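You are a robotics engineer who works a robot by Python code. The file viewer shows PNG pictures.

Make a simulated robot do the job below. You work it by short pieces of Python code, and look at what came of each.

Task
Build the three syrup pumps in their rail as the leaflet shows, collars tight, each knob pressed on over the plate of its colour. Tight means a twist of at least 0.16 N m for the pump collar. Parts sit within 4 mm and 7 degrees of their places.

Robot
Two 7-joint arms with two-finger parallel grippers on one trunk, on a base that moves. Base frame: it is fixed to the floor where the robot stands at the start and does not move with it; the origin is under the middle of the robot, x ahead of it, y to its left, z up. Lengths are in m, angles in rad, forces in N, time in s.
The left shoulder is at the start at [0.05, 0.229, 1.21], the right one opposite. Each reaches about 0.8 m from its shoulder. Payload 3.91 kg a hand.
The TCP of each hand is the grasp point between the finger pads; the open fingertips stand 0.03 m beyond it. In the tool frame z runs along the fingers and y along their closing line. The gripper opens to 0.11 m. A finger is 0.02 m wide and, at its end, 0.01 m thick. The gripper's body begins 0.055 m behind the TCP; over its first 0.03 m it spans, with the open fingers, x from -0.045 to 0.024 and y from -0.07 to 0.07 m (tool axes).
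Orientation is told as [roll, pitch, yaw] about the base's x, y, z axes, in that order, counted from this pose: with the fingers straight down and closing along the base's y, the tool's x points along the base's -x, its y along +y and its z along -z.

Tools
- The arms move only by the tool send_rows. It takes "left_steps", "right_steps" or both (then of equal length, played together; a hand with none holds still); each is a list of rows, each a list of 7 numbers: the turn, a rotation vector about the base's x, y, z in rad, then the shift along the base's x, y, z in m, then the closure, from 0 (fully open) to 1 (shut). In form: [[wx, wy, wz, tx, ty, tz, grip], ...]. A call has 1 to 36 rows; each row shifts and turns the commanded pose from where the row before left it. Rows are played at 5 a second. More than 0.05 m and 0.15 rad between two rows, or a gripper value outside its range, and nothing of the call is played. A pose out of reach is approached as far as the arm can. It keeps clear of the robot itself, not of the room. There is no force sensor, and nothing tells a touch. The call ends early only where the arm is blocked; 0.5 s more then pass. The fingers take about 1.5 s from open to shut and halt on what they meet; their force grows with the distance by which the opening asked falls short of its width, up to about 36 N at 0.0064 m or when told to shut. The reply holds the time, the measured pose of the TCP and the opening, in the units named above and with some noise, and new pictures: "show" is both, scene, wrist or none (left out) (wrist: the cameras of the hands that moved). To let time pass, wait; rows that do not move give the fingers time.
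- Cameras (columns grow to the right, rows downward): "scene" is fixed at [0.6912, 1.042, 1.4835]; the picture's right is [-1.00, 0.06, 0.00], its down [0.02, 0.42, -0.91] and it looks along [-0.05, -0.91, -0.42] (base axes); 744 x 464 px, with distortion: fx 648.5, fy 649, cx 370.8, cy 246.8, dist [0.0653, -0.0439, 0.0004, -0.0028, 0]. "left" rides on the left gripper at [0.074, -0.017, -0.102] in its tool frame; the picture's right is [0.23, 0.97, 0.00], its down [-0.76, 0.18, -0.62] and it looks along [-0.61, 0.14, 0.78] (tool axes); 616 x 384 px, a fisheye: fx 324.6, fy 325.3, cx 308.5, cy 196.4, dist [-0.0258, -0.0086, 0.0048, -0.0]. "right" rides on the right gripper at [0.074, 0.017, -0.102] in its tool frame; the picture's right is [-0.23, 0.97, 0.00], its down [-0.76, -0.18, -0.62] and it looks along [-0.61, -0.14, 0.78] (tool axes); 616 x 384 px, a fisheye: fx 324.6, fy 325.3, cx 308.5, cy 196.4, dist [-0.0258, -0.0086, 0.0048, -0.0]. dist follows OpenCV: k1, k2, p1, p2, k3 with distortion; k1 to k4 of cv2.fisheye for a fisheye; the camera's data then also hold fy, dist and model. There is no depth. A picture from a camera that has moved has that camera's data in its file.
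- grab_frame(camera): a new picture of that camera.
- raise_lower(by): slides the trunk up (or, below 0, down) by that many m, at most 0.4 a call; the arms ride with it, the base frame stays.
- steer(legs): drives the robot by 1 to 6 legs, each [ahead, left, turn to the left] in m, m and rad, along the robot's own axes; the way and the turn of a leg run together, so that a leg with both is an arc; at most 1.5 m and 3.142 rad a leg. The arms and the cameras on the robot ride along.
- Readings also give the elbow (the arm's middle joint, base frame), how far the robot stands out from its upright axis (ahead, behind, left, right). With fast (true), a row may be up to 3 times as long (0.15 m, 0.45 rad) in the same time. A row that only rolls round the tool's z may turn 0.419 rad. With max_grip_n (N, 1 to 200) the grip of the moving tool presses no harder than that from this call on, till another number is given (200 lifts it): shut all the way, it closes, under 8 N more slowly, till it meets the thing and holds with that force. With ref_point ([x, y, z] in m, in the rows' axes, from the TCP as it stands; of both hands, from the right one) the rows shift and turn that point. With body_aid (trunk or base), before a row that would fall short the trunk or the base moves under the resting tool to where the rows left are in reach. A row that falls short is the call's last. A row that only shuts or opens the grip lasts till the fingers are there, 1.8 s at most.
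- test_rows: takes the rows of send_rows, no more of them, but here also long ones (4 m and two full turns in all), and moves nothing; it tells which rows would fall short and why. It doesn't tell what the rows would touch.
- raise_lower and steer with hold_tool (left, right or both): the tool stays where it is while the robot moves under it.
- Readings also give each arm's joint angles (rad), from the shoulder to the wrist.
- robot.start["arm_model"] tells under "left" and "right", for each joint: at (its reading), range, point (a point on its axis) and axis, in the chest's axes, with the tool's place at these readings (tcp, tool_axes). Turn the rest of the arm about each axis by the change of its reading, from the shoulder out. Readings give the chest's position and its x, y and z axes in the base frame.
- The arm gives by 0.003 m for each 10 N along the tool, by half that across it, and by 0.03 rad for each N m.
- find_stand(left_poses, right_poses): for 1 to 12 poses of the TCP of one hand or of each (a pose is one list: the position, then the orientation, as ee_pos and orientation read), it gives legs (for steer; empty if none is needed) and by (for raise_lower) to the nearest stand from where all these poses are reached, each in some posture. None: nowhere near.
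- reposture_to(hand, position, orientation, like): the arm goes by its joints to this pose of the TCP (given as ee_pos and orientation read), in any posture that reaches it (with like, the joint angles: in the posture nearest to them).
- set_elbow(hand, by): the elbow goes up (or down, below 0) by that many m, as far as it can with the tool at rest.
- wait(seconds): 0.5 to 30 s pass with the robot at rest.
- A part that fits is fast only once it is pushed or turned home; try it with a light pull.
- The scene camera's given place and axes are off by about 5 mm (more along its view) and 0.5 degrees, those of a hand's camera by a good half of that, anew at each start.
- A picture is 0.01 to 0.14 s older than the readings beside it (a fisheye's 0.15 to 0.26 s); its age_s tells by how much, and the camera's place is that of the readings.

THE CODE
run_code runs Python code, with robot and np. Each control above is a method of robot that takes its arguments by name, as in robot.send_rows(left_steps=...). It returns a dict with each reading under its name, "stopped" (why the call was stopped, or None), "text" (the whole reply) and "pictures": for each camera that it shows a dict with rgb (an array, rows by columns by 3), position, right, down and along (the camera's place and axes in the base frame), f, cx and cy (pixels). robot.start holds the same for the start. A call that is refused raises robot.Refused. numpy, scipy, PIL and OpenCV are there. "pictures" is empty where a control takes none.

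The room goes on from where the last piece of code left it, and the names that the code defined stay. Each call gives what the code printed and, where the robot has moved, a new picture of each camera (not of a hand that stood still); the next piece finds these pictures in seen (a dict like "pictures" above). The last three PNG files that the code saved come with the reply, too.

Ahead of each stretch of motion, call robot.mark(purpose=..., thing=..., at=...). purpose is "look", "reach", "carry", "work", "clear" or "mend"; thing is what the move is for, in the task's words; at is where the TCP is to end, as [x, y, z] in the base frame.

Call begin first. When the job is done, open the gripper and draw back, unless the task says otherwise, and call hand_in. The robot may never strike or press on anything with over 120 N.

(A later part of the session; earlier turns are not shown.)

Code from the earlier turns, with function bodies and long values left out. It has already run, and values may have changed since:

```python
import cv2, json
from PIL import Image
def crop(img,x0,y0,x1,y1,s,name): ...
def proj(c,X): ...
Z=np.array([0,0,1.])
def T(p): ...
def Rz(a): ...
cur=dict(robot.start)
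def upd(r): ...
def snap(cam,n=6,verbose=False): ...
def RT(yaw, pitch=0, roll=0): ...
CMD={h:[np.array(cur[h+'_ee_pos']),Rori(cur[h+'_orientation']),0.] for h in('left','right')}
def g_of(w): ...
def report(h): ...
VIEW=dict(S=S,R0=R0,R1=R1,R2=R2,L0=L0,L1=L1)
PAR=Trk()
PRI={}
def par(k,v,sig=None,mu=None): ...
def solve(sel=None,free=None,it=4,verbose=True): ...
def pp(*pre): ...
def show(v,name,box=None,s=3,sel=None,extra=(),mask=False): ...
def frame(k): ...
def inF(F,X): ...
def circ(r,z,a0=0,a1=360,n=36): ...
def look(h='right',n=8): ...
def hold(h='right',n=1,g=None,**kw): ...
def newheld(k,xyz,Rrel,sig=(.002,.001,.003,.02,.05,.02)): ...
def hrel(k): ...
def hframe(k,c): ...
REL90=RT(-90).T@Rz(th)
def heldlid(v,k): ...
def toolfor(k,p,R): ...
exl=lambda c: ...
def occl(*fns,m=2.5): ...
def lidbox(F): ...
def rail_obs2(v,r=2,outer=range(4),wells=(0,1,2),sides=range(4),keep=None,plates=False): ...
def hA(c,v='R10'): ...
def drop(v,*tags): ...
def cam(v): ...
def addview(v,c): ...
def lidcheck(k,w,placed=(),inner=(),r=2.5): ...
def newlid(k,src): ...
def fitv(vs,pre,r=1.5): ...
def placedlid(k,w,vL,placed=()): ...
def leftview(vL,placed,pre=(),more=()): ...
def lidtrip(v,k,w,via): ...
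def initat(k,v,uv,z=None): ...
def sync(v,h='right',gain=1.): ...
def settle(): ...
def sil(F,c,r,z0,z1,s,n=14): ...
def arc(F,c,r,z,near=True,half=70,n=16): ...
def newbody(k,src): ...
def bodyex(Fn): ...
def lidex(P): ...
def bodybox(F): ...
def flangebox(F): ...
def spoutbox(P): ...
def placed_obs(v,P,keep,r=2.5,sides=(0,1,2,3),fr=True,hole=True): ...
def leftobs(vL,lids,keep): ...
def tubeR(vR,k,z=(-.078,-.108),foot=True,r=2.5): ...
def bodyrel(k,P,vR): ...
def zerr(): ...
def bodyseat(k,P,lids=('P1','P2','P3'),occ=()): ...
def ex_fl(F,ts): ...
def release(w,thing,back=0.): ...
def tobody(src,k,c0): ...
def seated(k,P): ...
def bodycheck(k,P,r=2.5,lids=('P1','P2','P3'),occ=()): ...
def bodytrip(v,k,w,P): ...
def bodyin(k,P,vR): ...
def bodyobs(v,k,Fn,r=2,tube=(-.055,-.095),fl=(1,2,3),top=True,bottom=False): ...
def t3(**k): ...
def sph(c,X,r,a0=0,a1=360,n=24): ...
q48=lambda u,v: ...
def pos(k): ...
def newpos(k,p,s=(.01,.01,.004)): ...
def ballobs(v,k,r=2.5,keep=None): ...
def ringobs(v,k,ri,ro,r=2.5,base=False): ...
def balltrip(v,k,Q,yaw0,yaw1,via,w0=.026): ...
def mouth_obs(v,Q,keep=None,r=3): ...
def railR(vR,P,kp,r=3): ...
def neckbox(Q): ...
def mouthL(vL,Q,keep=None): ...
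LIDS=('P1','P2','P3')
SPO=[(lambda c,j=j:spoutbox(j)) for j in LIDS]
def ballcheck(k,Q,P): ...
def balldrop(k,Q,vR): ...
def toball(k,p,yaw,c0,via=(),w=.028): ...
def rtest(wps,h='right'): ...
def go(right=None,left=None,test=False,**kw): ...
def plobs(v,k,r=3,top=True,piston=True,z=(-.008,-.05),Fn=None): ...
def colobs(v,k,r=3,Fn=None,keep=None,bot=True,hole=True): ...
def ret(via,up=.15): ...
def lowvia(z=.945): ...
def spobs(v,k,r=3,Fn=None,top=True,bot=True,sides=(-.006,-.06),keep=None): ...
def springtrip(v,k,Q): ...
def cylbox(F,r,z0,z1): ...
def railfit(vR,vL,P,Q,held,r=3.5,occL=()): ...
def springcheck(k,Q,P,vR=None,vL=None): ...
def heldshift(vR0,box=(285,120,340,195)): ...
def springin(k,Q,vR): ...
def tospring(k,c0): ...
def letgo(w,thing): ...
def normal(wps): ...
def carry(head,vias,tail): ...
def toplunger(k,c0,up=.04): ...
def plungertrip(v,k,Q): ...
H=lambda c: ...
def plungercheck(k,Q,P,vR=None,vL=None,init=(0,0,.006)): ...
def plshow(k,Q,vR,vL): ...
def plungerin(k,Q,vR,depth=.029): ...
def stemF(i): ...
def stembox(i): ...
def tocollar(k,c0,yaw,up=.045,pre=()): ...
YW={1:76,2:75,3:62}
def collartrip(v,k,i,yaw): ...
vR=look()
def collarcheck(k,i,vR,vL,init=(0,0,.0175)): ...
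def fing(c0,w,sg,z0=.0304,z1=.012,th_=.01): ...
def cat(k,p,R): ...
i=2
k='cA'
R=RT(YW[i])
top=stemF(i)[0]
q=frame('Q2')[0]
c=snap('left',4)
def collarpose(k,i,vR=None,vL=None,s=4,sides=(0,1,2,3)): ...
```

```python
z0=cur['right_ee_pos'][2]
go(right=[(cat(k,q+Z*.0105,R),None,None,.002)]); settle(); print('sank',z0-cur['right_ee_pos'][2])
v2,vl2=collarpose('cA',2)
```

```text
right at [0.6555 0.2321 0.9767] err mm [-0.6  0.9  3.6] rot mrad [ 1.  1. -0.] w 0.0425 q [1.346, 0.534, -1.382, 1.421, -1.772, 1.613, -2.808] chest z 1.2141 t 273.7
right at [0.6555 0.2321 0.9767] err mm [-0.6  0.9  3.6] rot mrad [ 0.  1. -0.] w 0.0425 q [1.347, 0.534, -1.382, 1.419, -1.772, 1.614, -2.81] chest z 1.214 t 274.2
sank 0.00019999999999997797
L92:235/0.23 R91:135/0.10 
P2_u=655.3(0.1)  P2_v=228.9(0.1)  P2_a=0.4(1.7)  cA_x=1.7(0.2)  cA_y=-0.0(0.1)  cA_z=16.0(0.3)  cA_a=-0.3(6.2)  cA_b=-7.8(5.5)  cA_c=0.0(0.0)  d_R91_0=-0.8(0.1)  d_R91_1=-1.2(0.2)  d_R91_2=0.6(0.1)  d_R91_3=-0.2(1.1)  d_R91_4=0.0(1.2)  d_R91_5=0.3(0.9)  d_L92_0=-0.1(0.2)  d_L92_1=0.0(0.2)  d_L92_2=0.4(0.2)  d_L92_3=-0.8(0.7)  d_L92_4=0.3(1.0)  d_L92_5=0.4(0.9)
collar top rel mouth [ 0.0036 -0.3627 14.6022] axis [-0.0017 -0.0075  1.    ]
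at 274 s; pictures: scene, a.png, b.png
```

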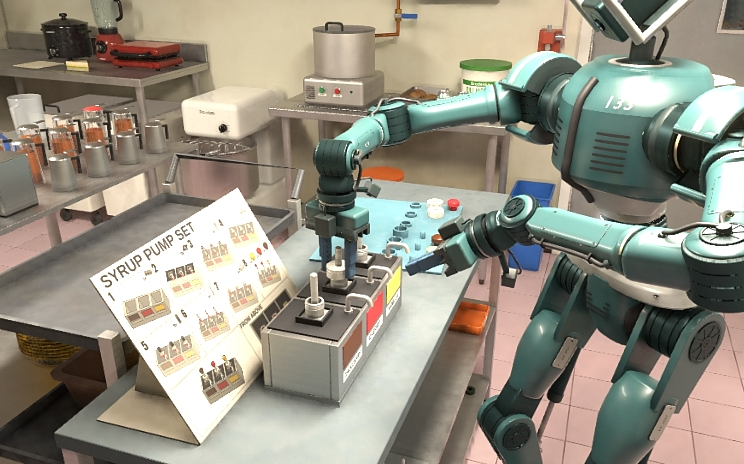

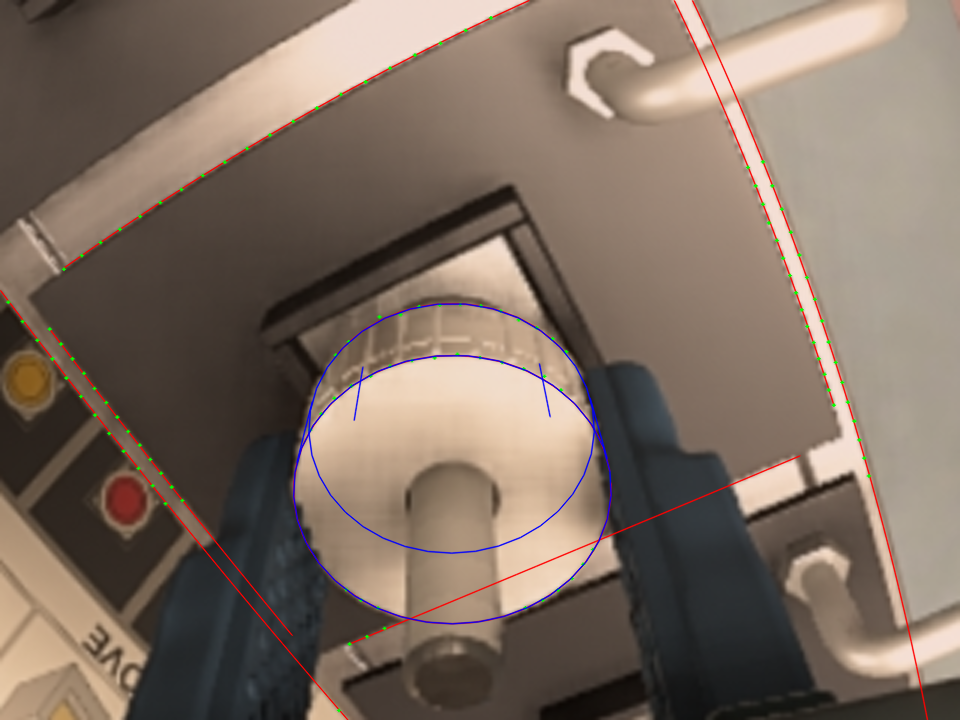

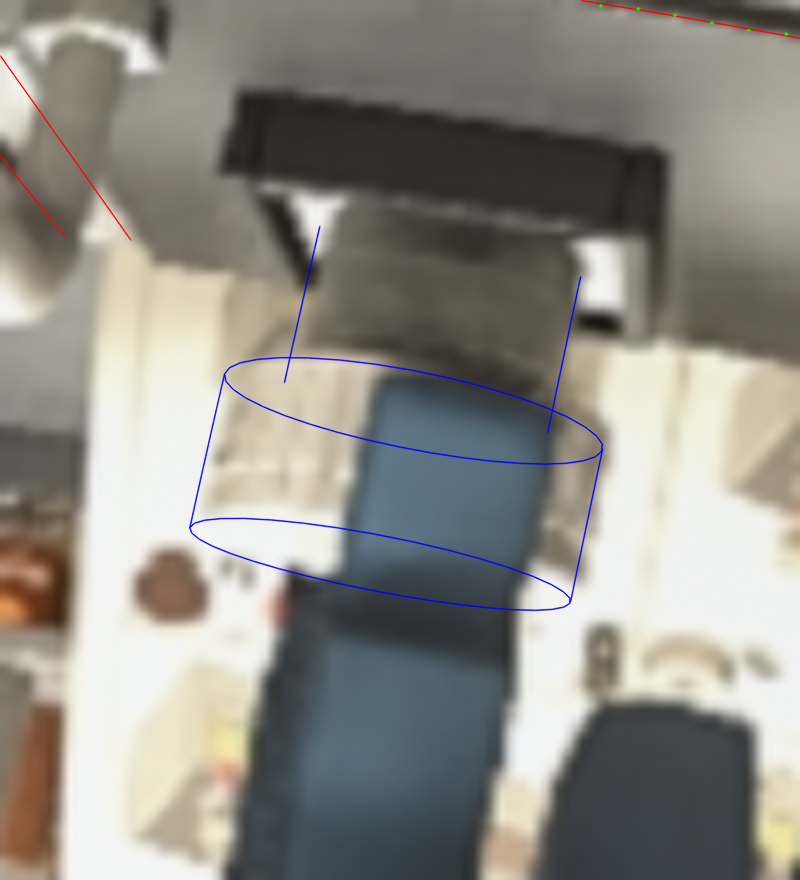

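```python
def twist(a,off=None,g=None,step=.33,dz=0.,shift=None,**kw):
    # a>0: clockwise seen from above, about the upright axis through TCP+off
    n=int(np.ceil(abs(a)/step))+1; wt=np.ones(n)
    if n>3: wt[0]=wt[-1]=.5
    wt/=wt.sum(); p,R,g0=CMD['right']; g=g0 if g is None else g
    sh=Z*dz+(0 if shift is None else shift)
    rows=[[0,0,float(-a*w),*map(float,sh*w),float(g)] for w in wt]
    if off is not None: kw['ref_point']=[float(off[0]),float(off[1]),0.]
    if np.any(sh!=0): kw['fast']=True
    t=robot.test_rows(right_steps=rows,**({'ref_point':kw['ref_point']} if off is not None else {}))['text']
    assert 'every row is in reach' in t,t
    r=upd(robot.send_rows(right_steps=rows,**kw))
    o=np.zeros(3) if off is None else np.array([off[0],off[1],0.])
    CMD['right']=[p+o-Rz(-a)@o+sh,Rz(-a)@R,g]
    if r['stopped'] or 'short' in r['text']: print(r['text'])
    report('right'); return r
def coff(k): return CMD['right'][1]@(hrel(k)[0]*[1,1,0])
robot.mark(purpose='work',thing='collar',at=list(CMD['right'][0]-Z*.002))
z0=cur['right_ee_pos'][2]
twist(5.62,coff('cA')); print('sank',z0-cur['right_ee_pos'][2])
```

```text
right at [0.6545 0.2319 0.9729] err mm [-0.5  0.8 -0.2] rot mrad [ 1. -4.  4.] w 0.0426 q [1.115, 0.457, -1.019, 1.429, -2.039, 1.82, 2.744] chest z 1.2137 t 278.4
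sank 0.0038000000000000256
at 278 s; pictures: scene, right
```

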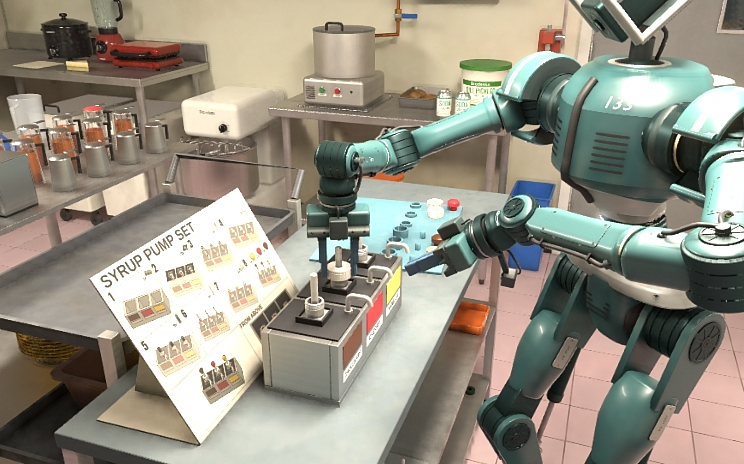

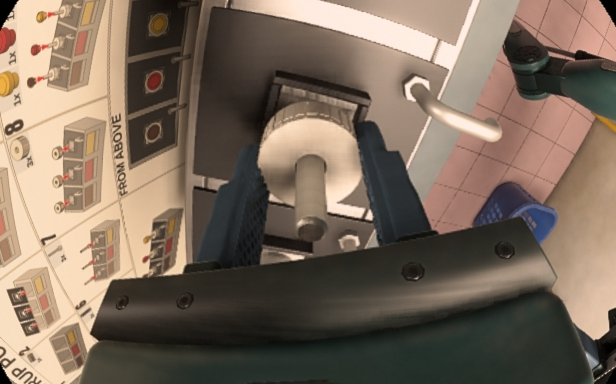

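```python
v3,vl3=collarpose('cA',2)
```

```text
L94:235/0.27 R93:81/0.37 
P2_u=655.6(0.1)  P2_v=228.8(0.1)  P2_a=-8.6(2.1)  cA_x=2.0(0.2)  cA_y=0.0(0.1)  cA_z=15.4(0.4)  cA_a=-2.4(6.3)  cA_b=-3.3(5.2)  cA_c=-0.0(0.0)  d_R93_0=-0.2(0.1)  d_R93_1=-0.1(0.2)  d_R93_2=-0.5(0.1)  d_R93_3=-0.0(1.2)  d_R93_4=-0.1(1.2)  d_R93_5=0.8(1.1)  d_L94_0=-0.1(0.2)  d_L94_1=-0.3(0.2)  d_L94_2=0.3(0.2)  d_L94_3=-0.7(0.7)  d_L94_4=0.4(1.0)  d_L94_5=-0.0(0.9)
collar top rel mouth [-0.2991  0.6728 10.719 ] axis [-0.0015 -0.0023  1.    ]
at 278 s; pictures: a.png, b.png
```

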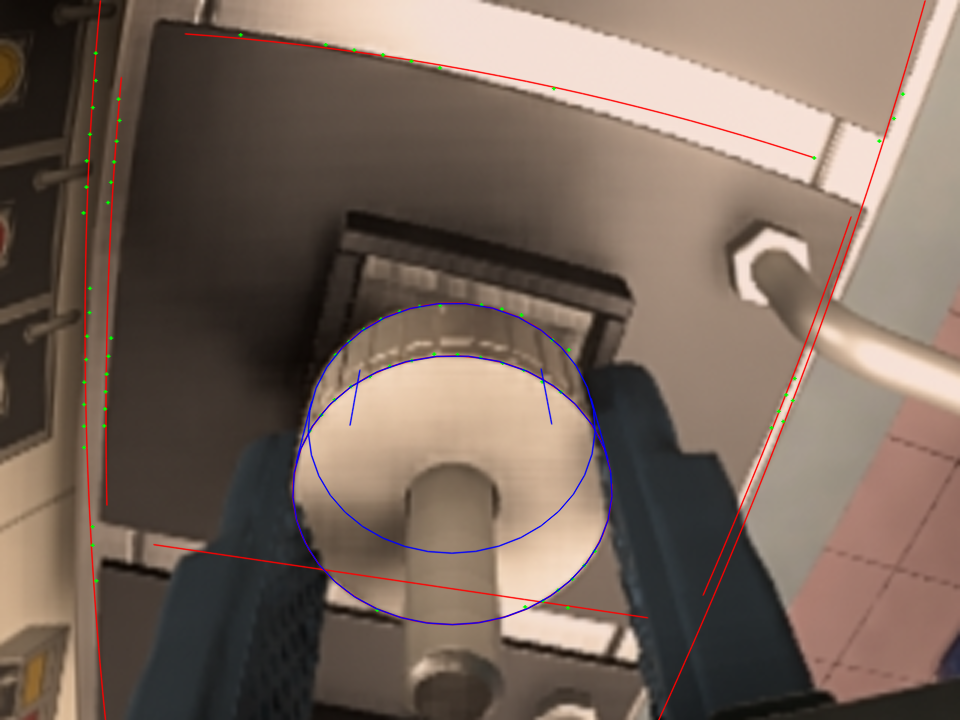

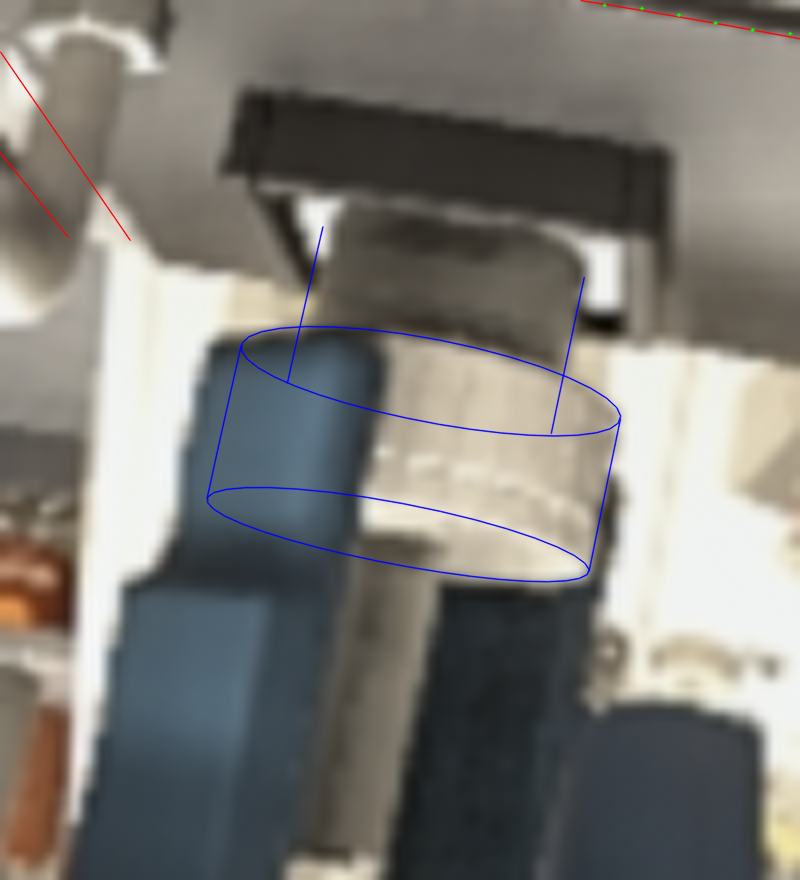

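```python
par('P2_u',.6553,.001);par('P2_v',.2288,.001);par('P2_a',.0005,.005)
def windback(a,shift,g):
    p,R,_=CMD['right']; n=int(np.ceil((a-.28)/.41)); st=(a-.28)/n
    rows=[[0,0,.14,*map(float,shift),g]]+[[0,0,float(st),0,0,0,g]]*n+[[0,0,.14,0,0,0,g]]
    t=robot.test_rows(right_steps=rows)['text']; assert 'every row is in reach' in t,t
    r=upd(robot.send_rows(right_steps=rows)); CMD['right']=[p+shift,Rz(a)@R,g]
    if r['stopped'] or 'short' in r['text']: print(r['text'])
    report('right')
robot.mark(purpose='work',thing='collar',at=list(CMD['right'][0]-Z*.005))
off=coff('cA'); hold(g=g_of(.055))
windback(5.62,off-Z*.001,float(g_of(.055)))
hold(g=1.,max_grip_n=15)
z0=cur['right_ee_pos'][2]; vG=look()
twist(5.62,dz=-.004); settle(); print('sank',z0-cur['right_ee_pos'][2])
par('cA_x',0,.001); par('cA_z',.015,.002); v3,vl3=collarpose('cA',2)
```

```text
right at [0.654  0.2329 0.9713] err mm [-1.   1.8 -1.8] rot mrad [ 1. -4.  4.] w 0.0555 q [1.112, 0.457, -1.021, 1.431, -2.04, 1.817, 2.745] chest z 1.2137 t 278.9
right at [0.6554 0.2307 0.9693] err mm [-0.3  1.4 -2.8] rot mrad [ 1. -1.  4.] w 0.0555 q [1.384, 0.546, -1.457, 1.436, -1.733, 1.564, -2.796] chest z 1.2137 t 282.5
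right at [0.6556 0.2308 0.9695] err mm [-0.1  1.5 -2.6] rot mrad [ 2. -1. -1.] w 0.0437 q [1.384, 0.546, -1.457, 1.436, -1.733, 1.564, -2.791] chest z 1.2138 t 283.4
right at [0.6556 0.2298 0.9681] err mm [-0.1  0.5  0. ] rot mrad [-1. -2. -9.] w 0.0431 q [1.126, 0.473, -1.054, 1.431, -2.014, 1.794, 2.759] chest z 1.2129 t 287.6
right at [0.6556 0.2298 0.9681] err mm [-0.1  0.5  0. ] rot mrad [-1. -2. -9.] w 0.0431 q [1.126, 0.473, -1.054, 1.431, -2.016, 1.794, 2.761] chest z 1.2129 t 288.1
sank 0.0014000000000000679
L97:235/0.23 R96:121/0.18 
P2_u=655.4(0.1)  P2_v=228.6(0.1)  P2_a=-6.1(1.6)  cA_x=0.3(0.2)  cA_y=-0.1(0.1)  cA_z=12.8(0.4)  cA_a=-4.5(6.2)  cA_b=-5.6(5.3)  cA_c=-0.0(0.0)  d_R96_0=-1.2(0.1)  d_R96_1=-0.5(0.2)  d_R96_2=0.5(0.1)  d_R96_3=-0.1(1.1)  d_R96_4=0.2(1.2)  d_R96_5=0.4(1.0)  d_L97_0=-0.3(0.2)  d_L97_1=-0.3(0.2)  d_L97_2=0.3(0.2)  d_L97_3=-1.1(0.7)  d_L97_4=0.3(1.0)  d_L97_5=0.8(0.9)
collar top rel mouth [-0.0584 -1.0969  8.8309] axis [ 0.0049 -0.0021  1.    ]
at 288 s; pictures: scene, right, a.png, b.png
```

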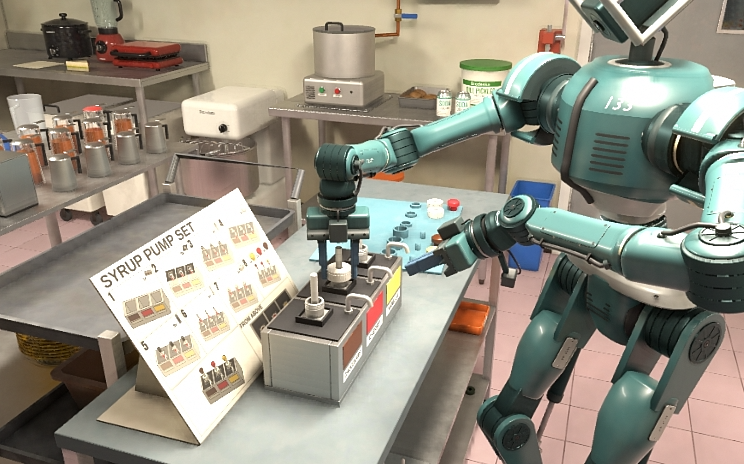

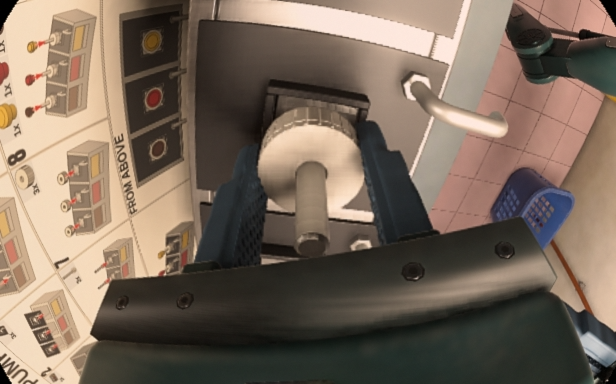

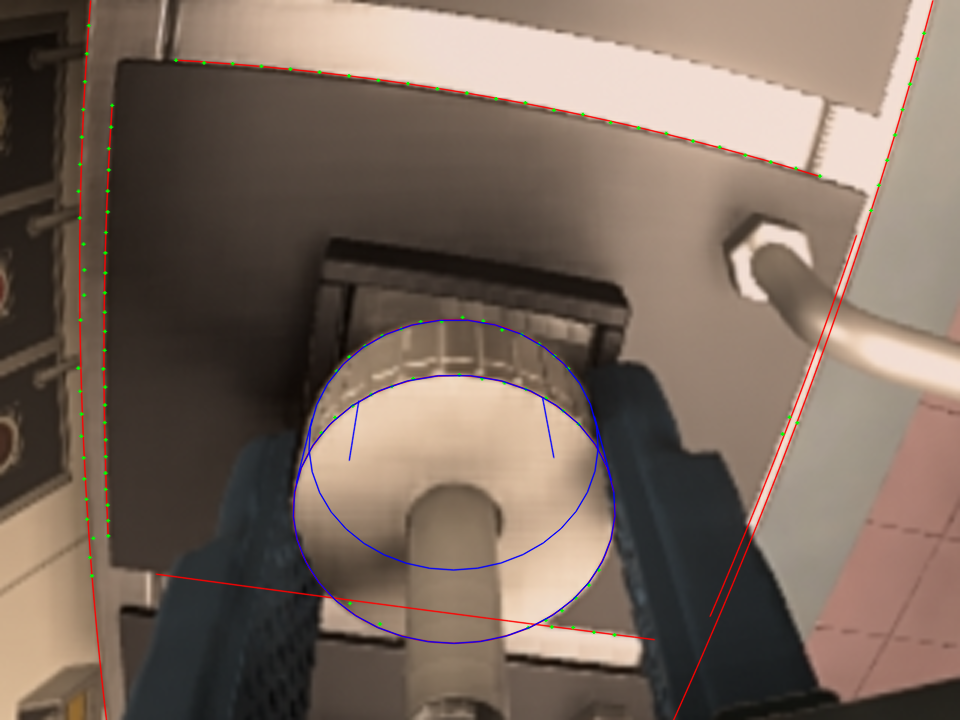

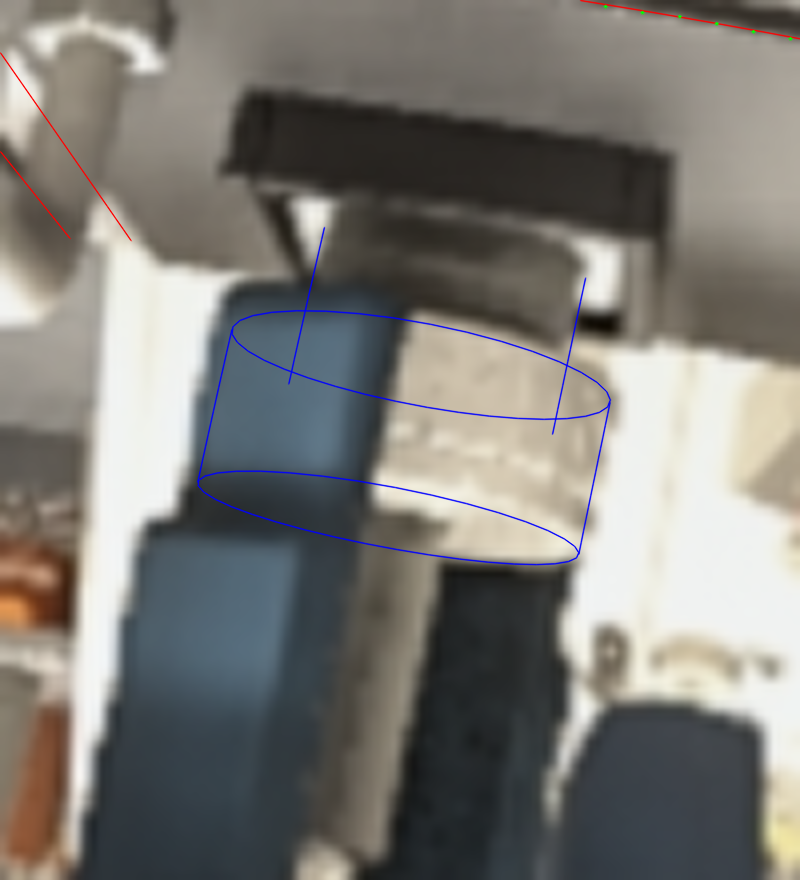

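```python
def big(v,box,s): 
    x0,y0,x1,y1=box; return cv2.resize(np.ascontiguousarray(VIEW[v]['rgb'][y0:y1,x0:x1]),None,fx=s,fy=s,interpolation=cv2.INTER_CUBIC)
Image.fromarray(np.vstack([np.hstack([big(v,(245,85,375,265),5) for v in('R91','R95')]),]))
Image.fromarray(np.hstack([big(v,(250,85,372,265),4) for v in('R91','R93','R95','R96')])).save('a.png')
Image.fromarray(np.hstack([big(v,(225,50,305,130),7) for v in('L92','L94','L97')])).save('b.png')
newheld('cAg',(0.0003,0,.013),REL90,(.002,.0007,.002,.008,.02,1e-6)); import copy
sv={k:PAR[k] for k in('P2_u','P2_v','P2_a')}
H=lambda c:hframe('cAg',cam('R95')); held=lambda c:cylbox(H(c),.0235,0,-.02)
kp=occl(lambda c:neckbox('Q2'),held,lambda c:stembox(1),lambda c:stembox(2),lambda c:stembox(3),*SPO)
placed_obs('R95','P2',kp,4,hole=False,fr=False); rail_obs2('R95',4,outer=(1,3),wells=(),keep=kp); colobs('R95','cAg',3,Fn=H,hole=False,keep=occl(lambda c:stembox(2),m=3)); fitv(['R95'],['cAg_','P2_u','P2_v','P2_a'])
print(T(H(None)[0]-frame('Q2')[0])*1e3)
for k_,x in sv.items(): PAR[k_]=x
```

```text
R95:135/0.10 
P2_u=655.3(0.1)  P2_v=229.6(0.6)  P2_a=-0.0(1.8)  d_R95_0=-0.4(0.3)  d_R95_1=-0.4(0.6)  d_R95_2=1.1(0.1)  d_R95_3=-0.2(1.1)  d_R95_4=0.0(1.2)  d_R95_5=0.2(0.9)  cAg_x=0.2(0.2)  cAg_y=-0.5(0.1)  cAg_z=12.7(0.3)  cAg_a=1.5(6.0)  cAg_b=-7.9(5.2)  cAg_c=0.0(0.0)
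[-0.0968  0.1743 11.8483]
at 288 s; pictures: a.png, b.png
```

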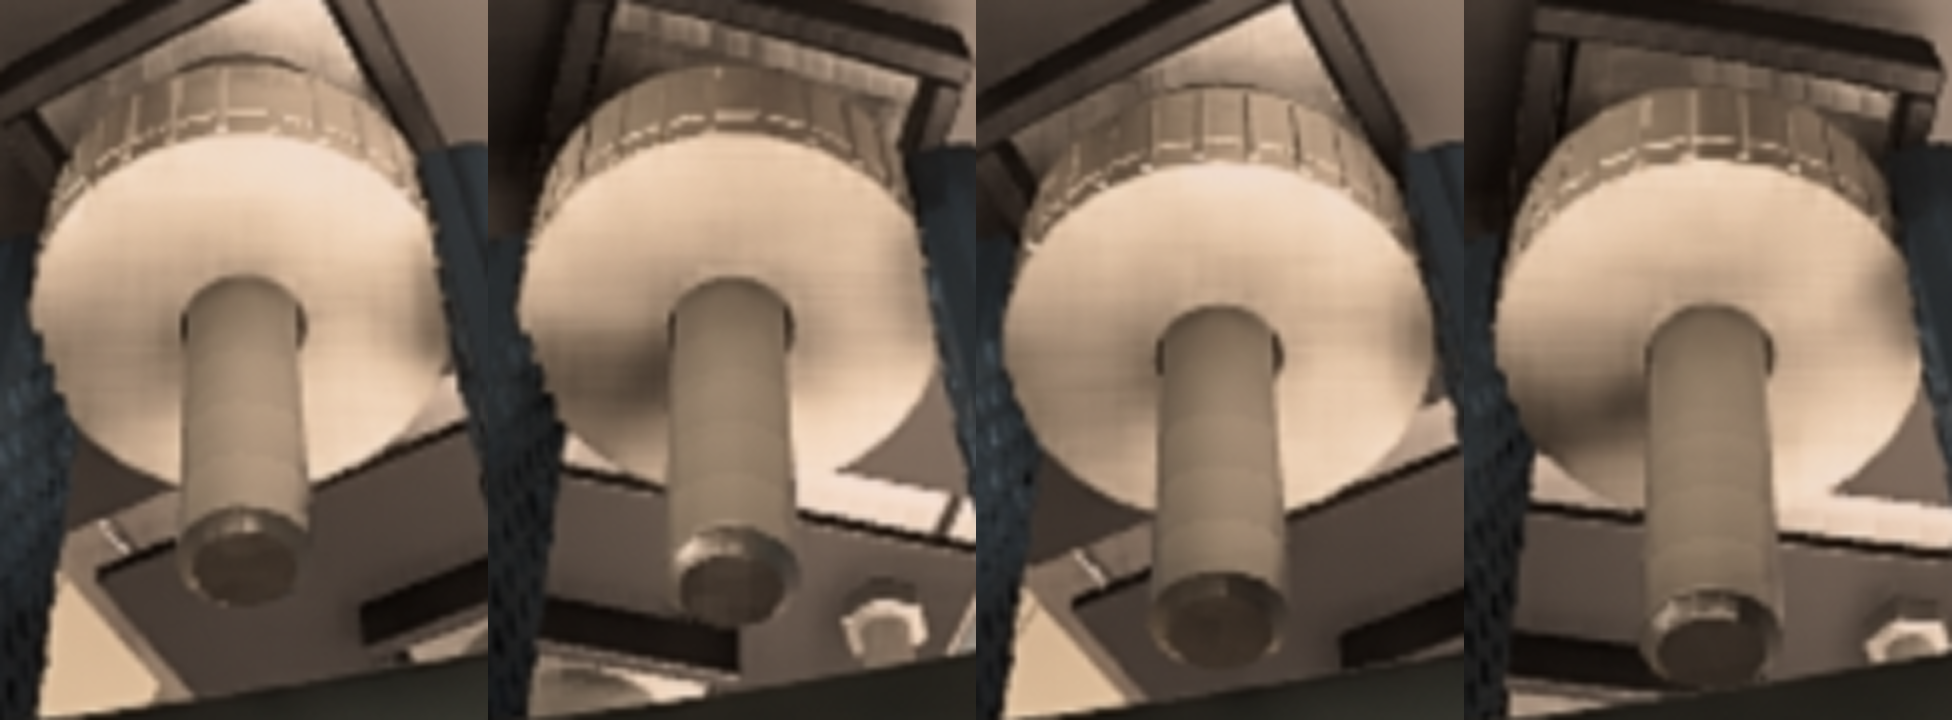

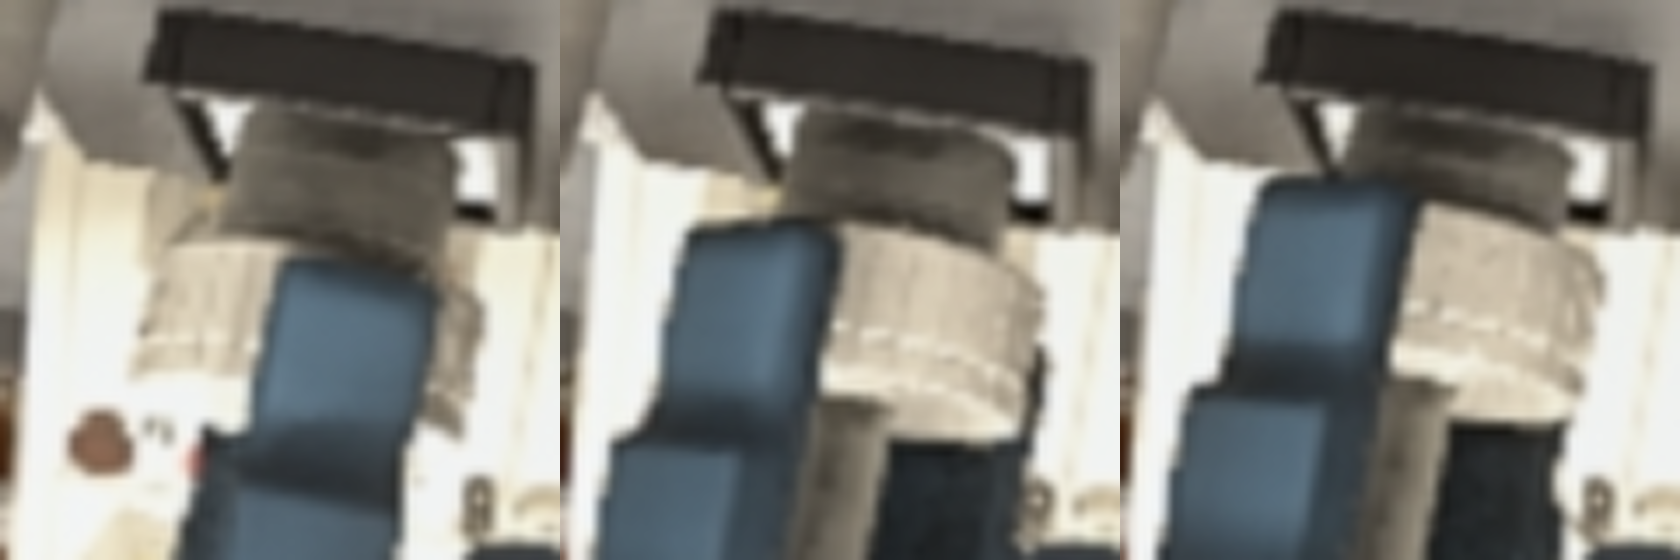

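```python
def stroke(k,i,a=5.62,shift=np.zeros(3),dz=-.003,N=15):
    robot.mark(purpose='work',thing='collar',at=list(CMD['right'][0]+shift+Z*dz))
    hold(g=g_of(.055)); windback(a,shift,float(g_of(.055)))
    hold(g=1.,max_grip_n=N); z0=cur['right_ee_pos'][2]; vG=look()
    twist(a,dz=dz); settle(); print('sank',z0-cur['right_ee_pos'][2])
    v,vl=collarpose(k,i)
    Image.fromarray(np.hstack([big(x,(250,85,372,265),5) for x in(vG,v)])).save('c.png'); return vG,v,vl
vG,v,vl=stroke('cA',2,shift=Z*.001)
```

```text
right at [0.654  0.2293 0.9661] err mm [-1.7  0.1 -2. ] rot mrad [-0. -2. -0.] w 0.0555 q [1.124, 0.473, -1.056, 1.431, -2.016, 1.791, 2.756] chest z 1.2129 t 288.7
right at [0.6547 0.2294 0.9661] err mm [-1.   0.1 -3. ] rot mrad [-1. -3. -4.] w 0.0555 q [1.389, 0.545, -1.471, 1.431, -1.728, 1.555, -2.791] chest z 1.2129 t 292.2
right at [0.6547 0.2295 0.9664] err mm [-1.   0.2 -2.7] rot mrad [-1. -2. -2.] w 0.0448 q [1.389, 0.545, -1.47, 1.429, -1.726, 1.555, -2.793] chest z 1.2129 t 293.3
right at [0.6551 0.2301 0.9655] err mm [-0.6  0.8 -0.6] rot mrad [-2. -4. -4.] w 0.0448 q [1.119, 0.471, -1.054, 1.428, -2.025, 1.787, 2.754] chest z 1.2141 t 297.5
right at [0.6551 0.2301 0.9655] err mm [-0.6  0.8 -0.6] rot mrad [-2. -4. -4.] w 0.0448 q [1.119, 0.471, -1.054, 1.428, -2.025, 1.787, 2.754] chest z 1.2141 t 298.0
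sank 0.0009000000000000119
L100:235/0.23 R99:119/0.15 
P2_u=655.9(0.1)  P2_v=228.5(0.1)  P2_a=-5.7(1.6)  cA_x=1.5(0.2)  cA_y=-0.0(0.1)  cA_z=12.2(0.4)  cA_a=-5.2(6.3)  cA_b=-3.3(5.0)  cA_c=-0.0(0.0)  d_R99_0=-0.5(0.1)  d_R99_1=-0.6(0.2)  d_R99_2=0.1(0.1)  d_R99_3=0.6(1.1)  d_R99_4=0.0(1.2)  d_R99_5=0.5(1.0)  d_L100_0=-0.2(0.2)  d_L100_1=-0.3(0.2)  d_L100_2=0.2(0.2)  d_L100_3=-1.2(0.7)  d_L100_4=0.4(1.0)  d_L100_5=0.7(0.9)
collar top rel mouth [ 0.4562 -1.5264  6.6778] axis [ 0.002  -0.0002  1.    ]
at 298 s; pictures: scene, a.png, b.png, c.png
```

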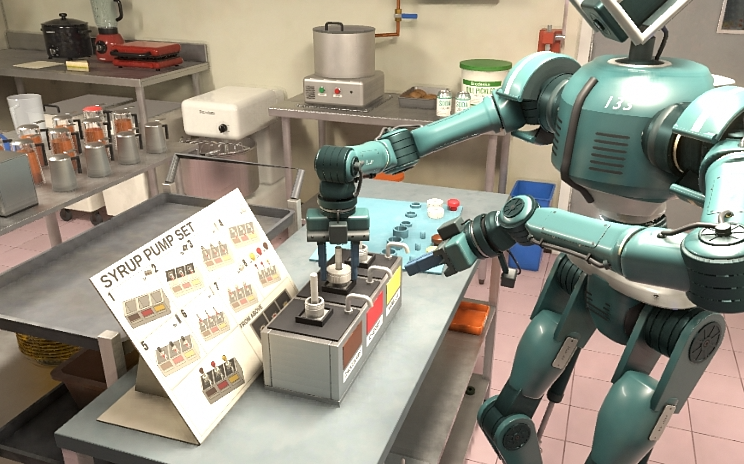

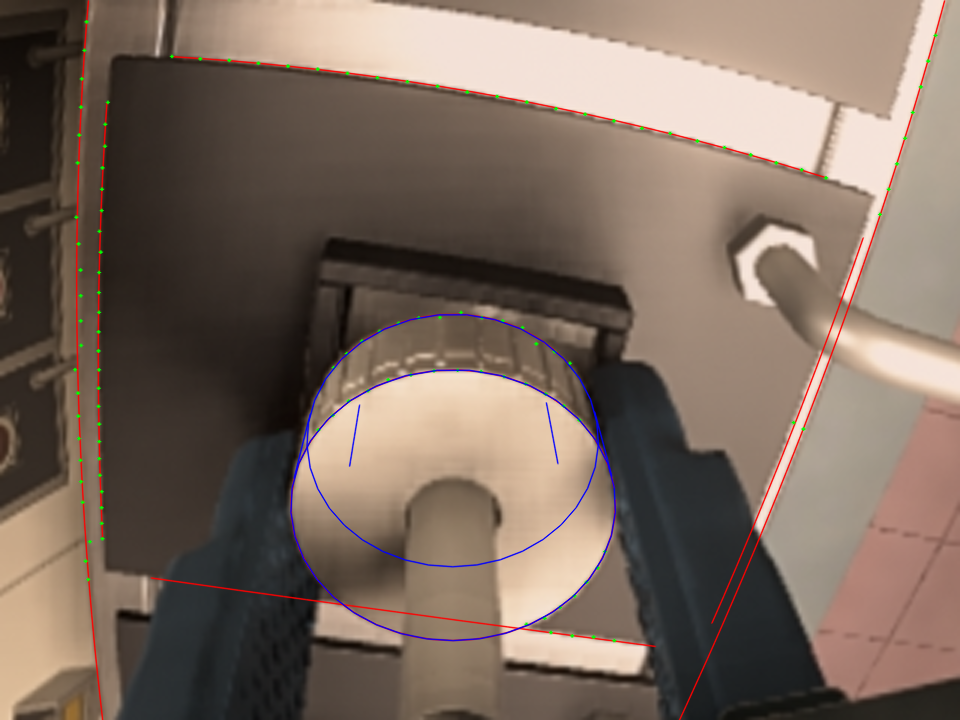

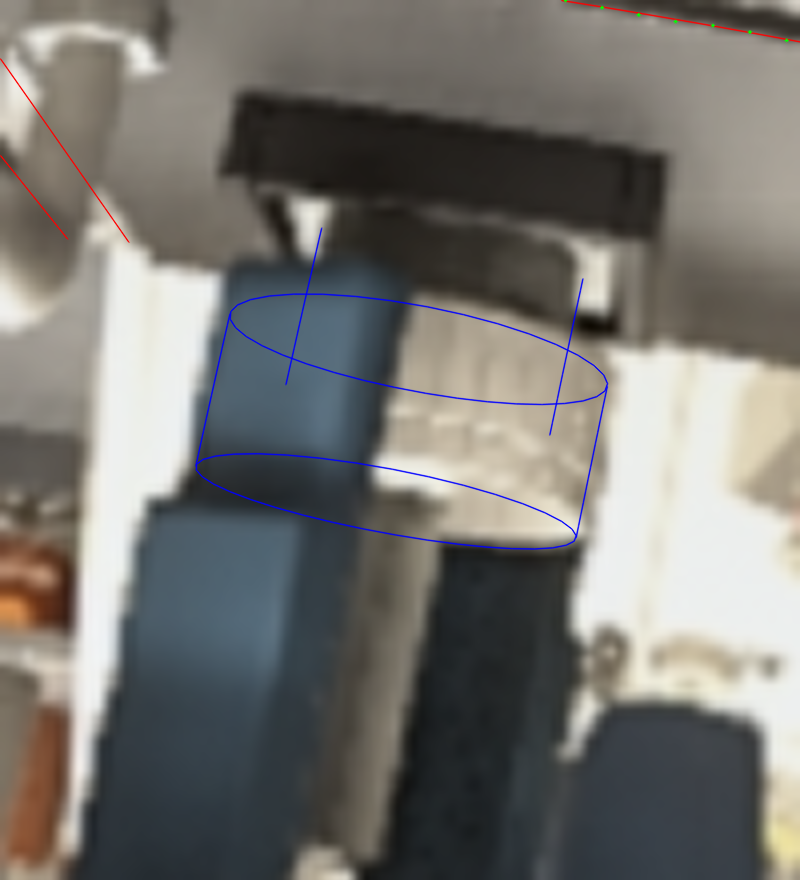

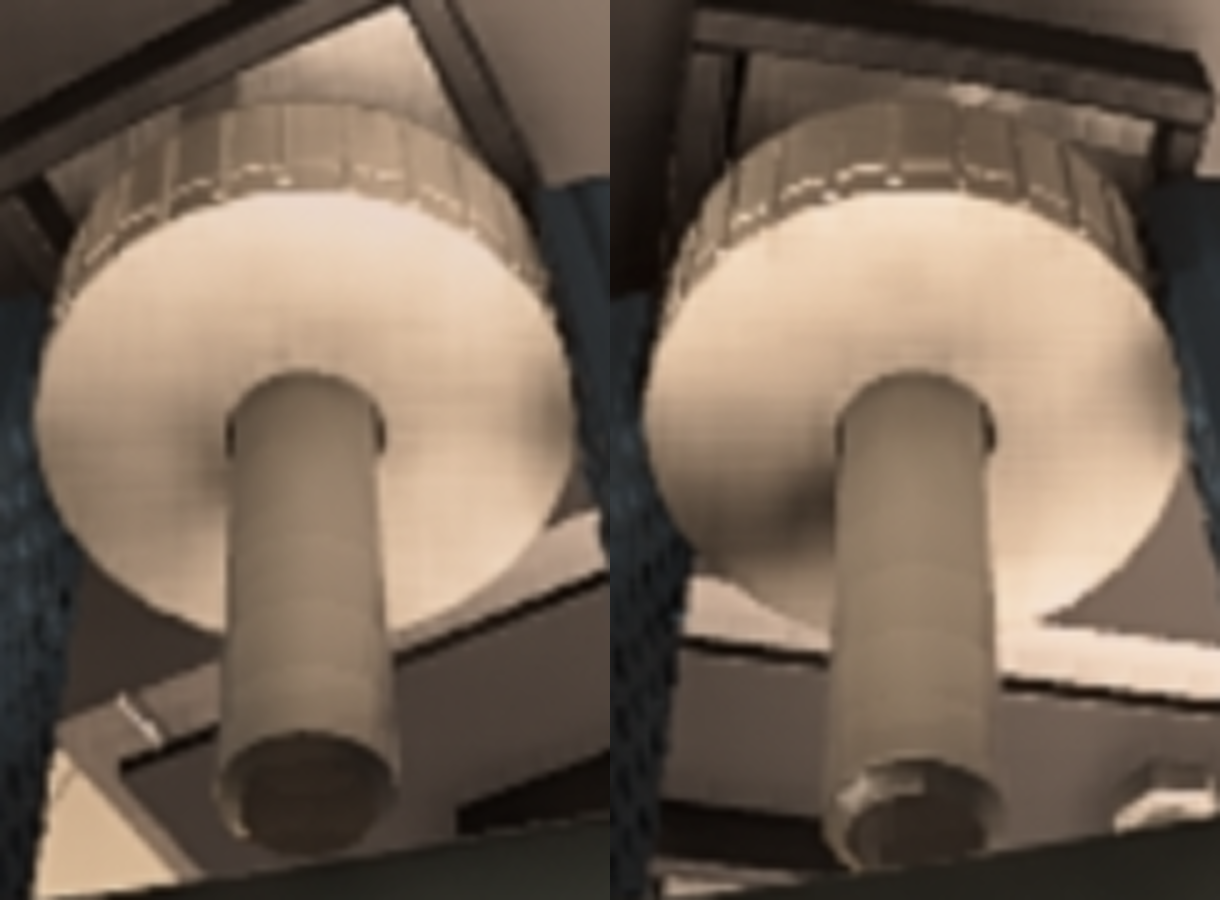

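```python
def gripfit(k,i,v):
    for n,sg in zip('xyzab',(.002,.0007,.002,.003,.003)): PRI[f'{k}_{n}']=(PAR[f'{k}_{n}'] if n in 'z' else 0,sg)
    H=lambda c:hframe(k,c); kp=occl(lambda c:cylbox(H(c),.007,0,.055),m=2)
    s=lambda o:o['v']==v; f=lambda x:x.startswith(k+'_')
    for r in(5,2.5,1.5): colobs(v,k,r,Fn=H,hole=False,bot=r<3,keep=kp); solve(s,f,verbose=False)
    pp(k+'_')
def stroke(k,i,a=5.62,shift=None,dz=-.003,N=15,a2=None):
    if shift is None: shift=coff(k)*.6+Z*.0005
    robot.mark(purpose='work',thing='collar',at=list(CMD['right'][0]+shift+Z*dz))
    hold(g=g_of(.055)); windback(a,shift,float(g_of(.055)))
    hold(g=1.,max_grip_n=N); z0=cur['right_ee_pos'][2]; vG=look(); gripfit(k,i,vG)
    twist(a2 or a,coff(k),dz=dz); settle(); print('sank',z0-cur['right_ee_pos'][2])
    v,vl=collarpose(k,i)
    Image.fromarray(np.hstack([big(x,(250,85,372,275),5) for x in(vG,v)])).save('c.png'); return vG,v,vl
vG,v,vl=stroke('cA',2)
```

```text
right at [0.6561 0.2305 0.9638] err mm [ 0.4  1.3 -2.3] rot mrad [-2. -4. -7.] w 0.0547 q [1.117, 0.471, -1.056, 1.428, -2.025, 1.787, 2.756] chest z 1.214 t 298.5
right at [0.6561 0.2306 0.9631] err mm [ 0.   2.2 -3.5] rot mrad [-2. -5. -3.] w 0.0547 q [1.384, 0.545, -1.477, 1.428, -1.731, 1.55, -2.787] chest z 1.2141 t 302.1
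right at [0.6563 0.2307 0.9632] err mm [ 0.2  2.2 -3.4] rot mrad [-4. -4. -3.] w 0.0457 q [1.384, 0.545, -1.477, 1.428, -1.731, 1.55, -2.791] chest z 1.2141 t 303.0
cA_x=1.0(0.2)  cA_y=0.0(0.1)  cA_z=12.2(0.3)  cA_a=-0.2(2.8)  cA_b=-1.3(2.7)  cA_c=-0.0(0.0)
right at [0.6554 0.23   0.9607] err mm [-0.   1.6 -2.9] rot mrad [ 1. -4.  8.] w 0.0435 q [1.11, 0.475, -1.058, 1.431, -2.026, 1.778, 2.74] chest z 1.2147 t 307.4
right at [0.6553 0.2301 0.9607] err mm [-0.1  1.7 -2.9] rot mrad [ 1. -4. 10.] w 0.0435 q [1.112, 0.475, -1.058, 1.429, -2.026, 1.778, 2.738] chest z 1.2147 t 307.9
sank 0.0024999999999999467
L103:235/0.23 R102:119/0.13 
P2_u=655.8(0.1)  P2_v=227.9(0.1)  P2_a=-24.5(1.6)  cA_x=0.5(0.2)  cA_y=-0.2(0.1)  cA_z=11.7(0.5)  cA_a=-7.5(6.2)  cA_b=3.9(5.5)  cA_c=0.0(0.0)  d_R102_0=-0.5(0.1)  d_R102_1=-1.4(0.2)  d_R102_2=0.7(0.1)  d_R102_3=0.1(1.0)  d_R102_4=0.1(1.2)  d_R102_5=0.8(1.0)  d_L103_0=-0.3(0.2)  d_L103_1=-0.3(0.2)  d_L103_2=0.2(0.2)  d_L103_3=-1.2(0.7)  d_L103_4=0.4(1.0)  d_L103_5=0.6(0.9)
collar top rel mouth [ 0.0928 -1.2178  3.3273] axis [0.0013 0.0061 1.    ]
at 308 s; pictures: scene, right, a.png, b.png, c.png
```

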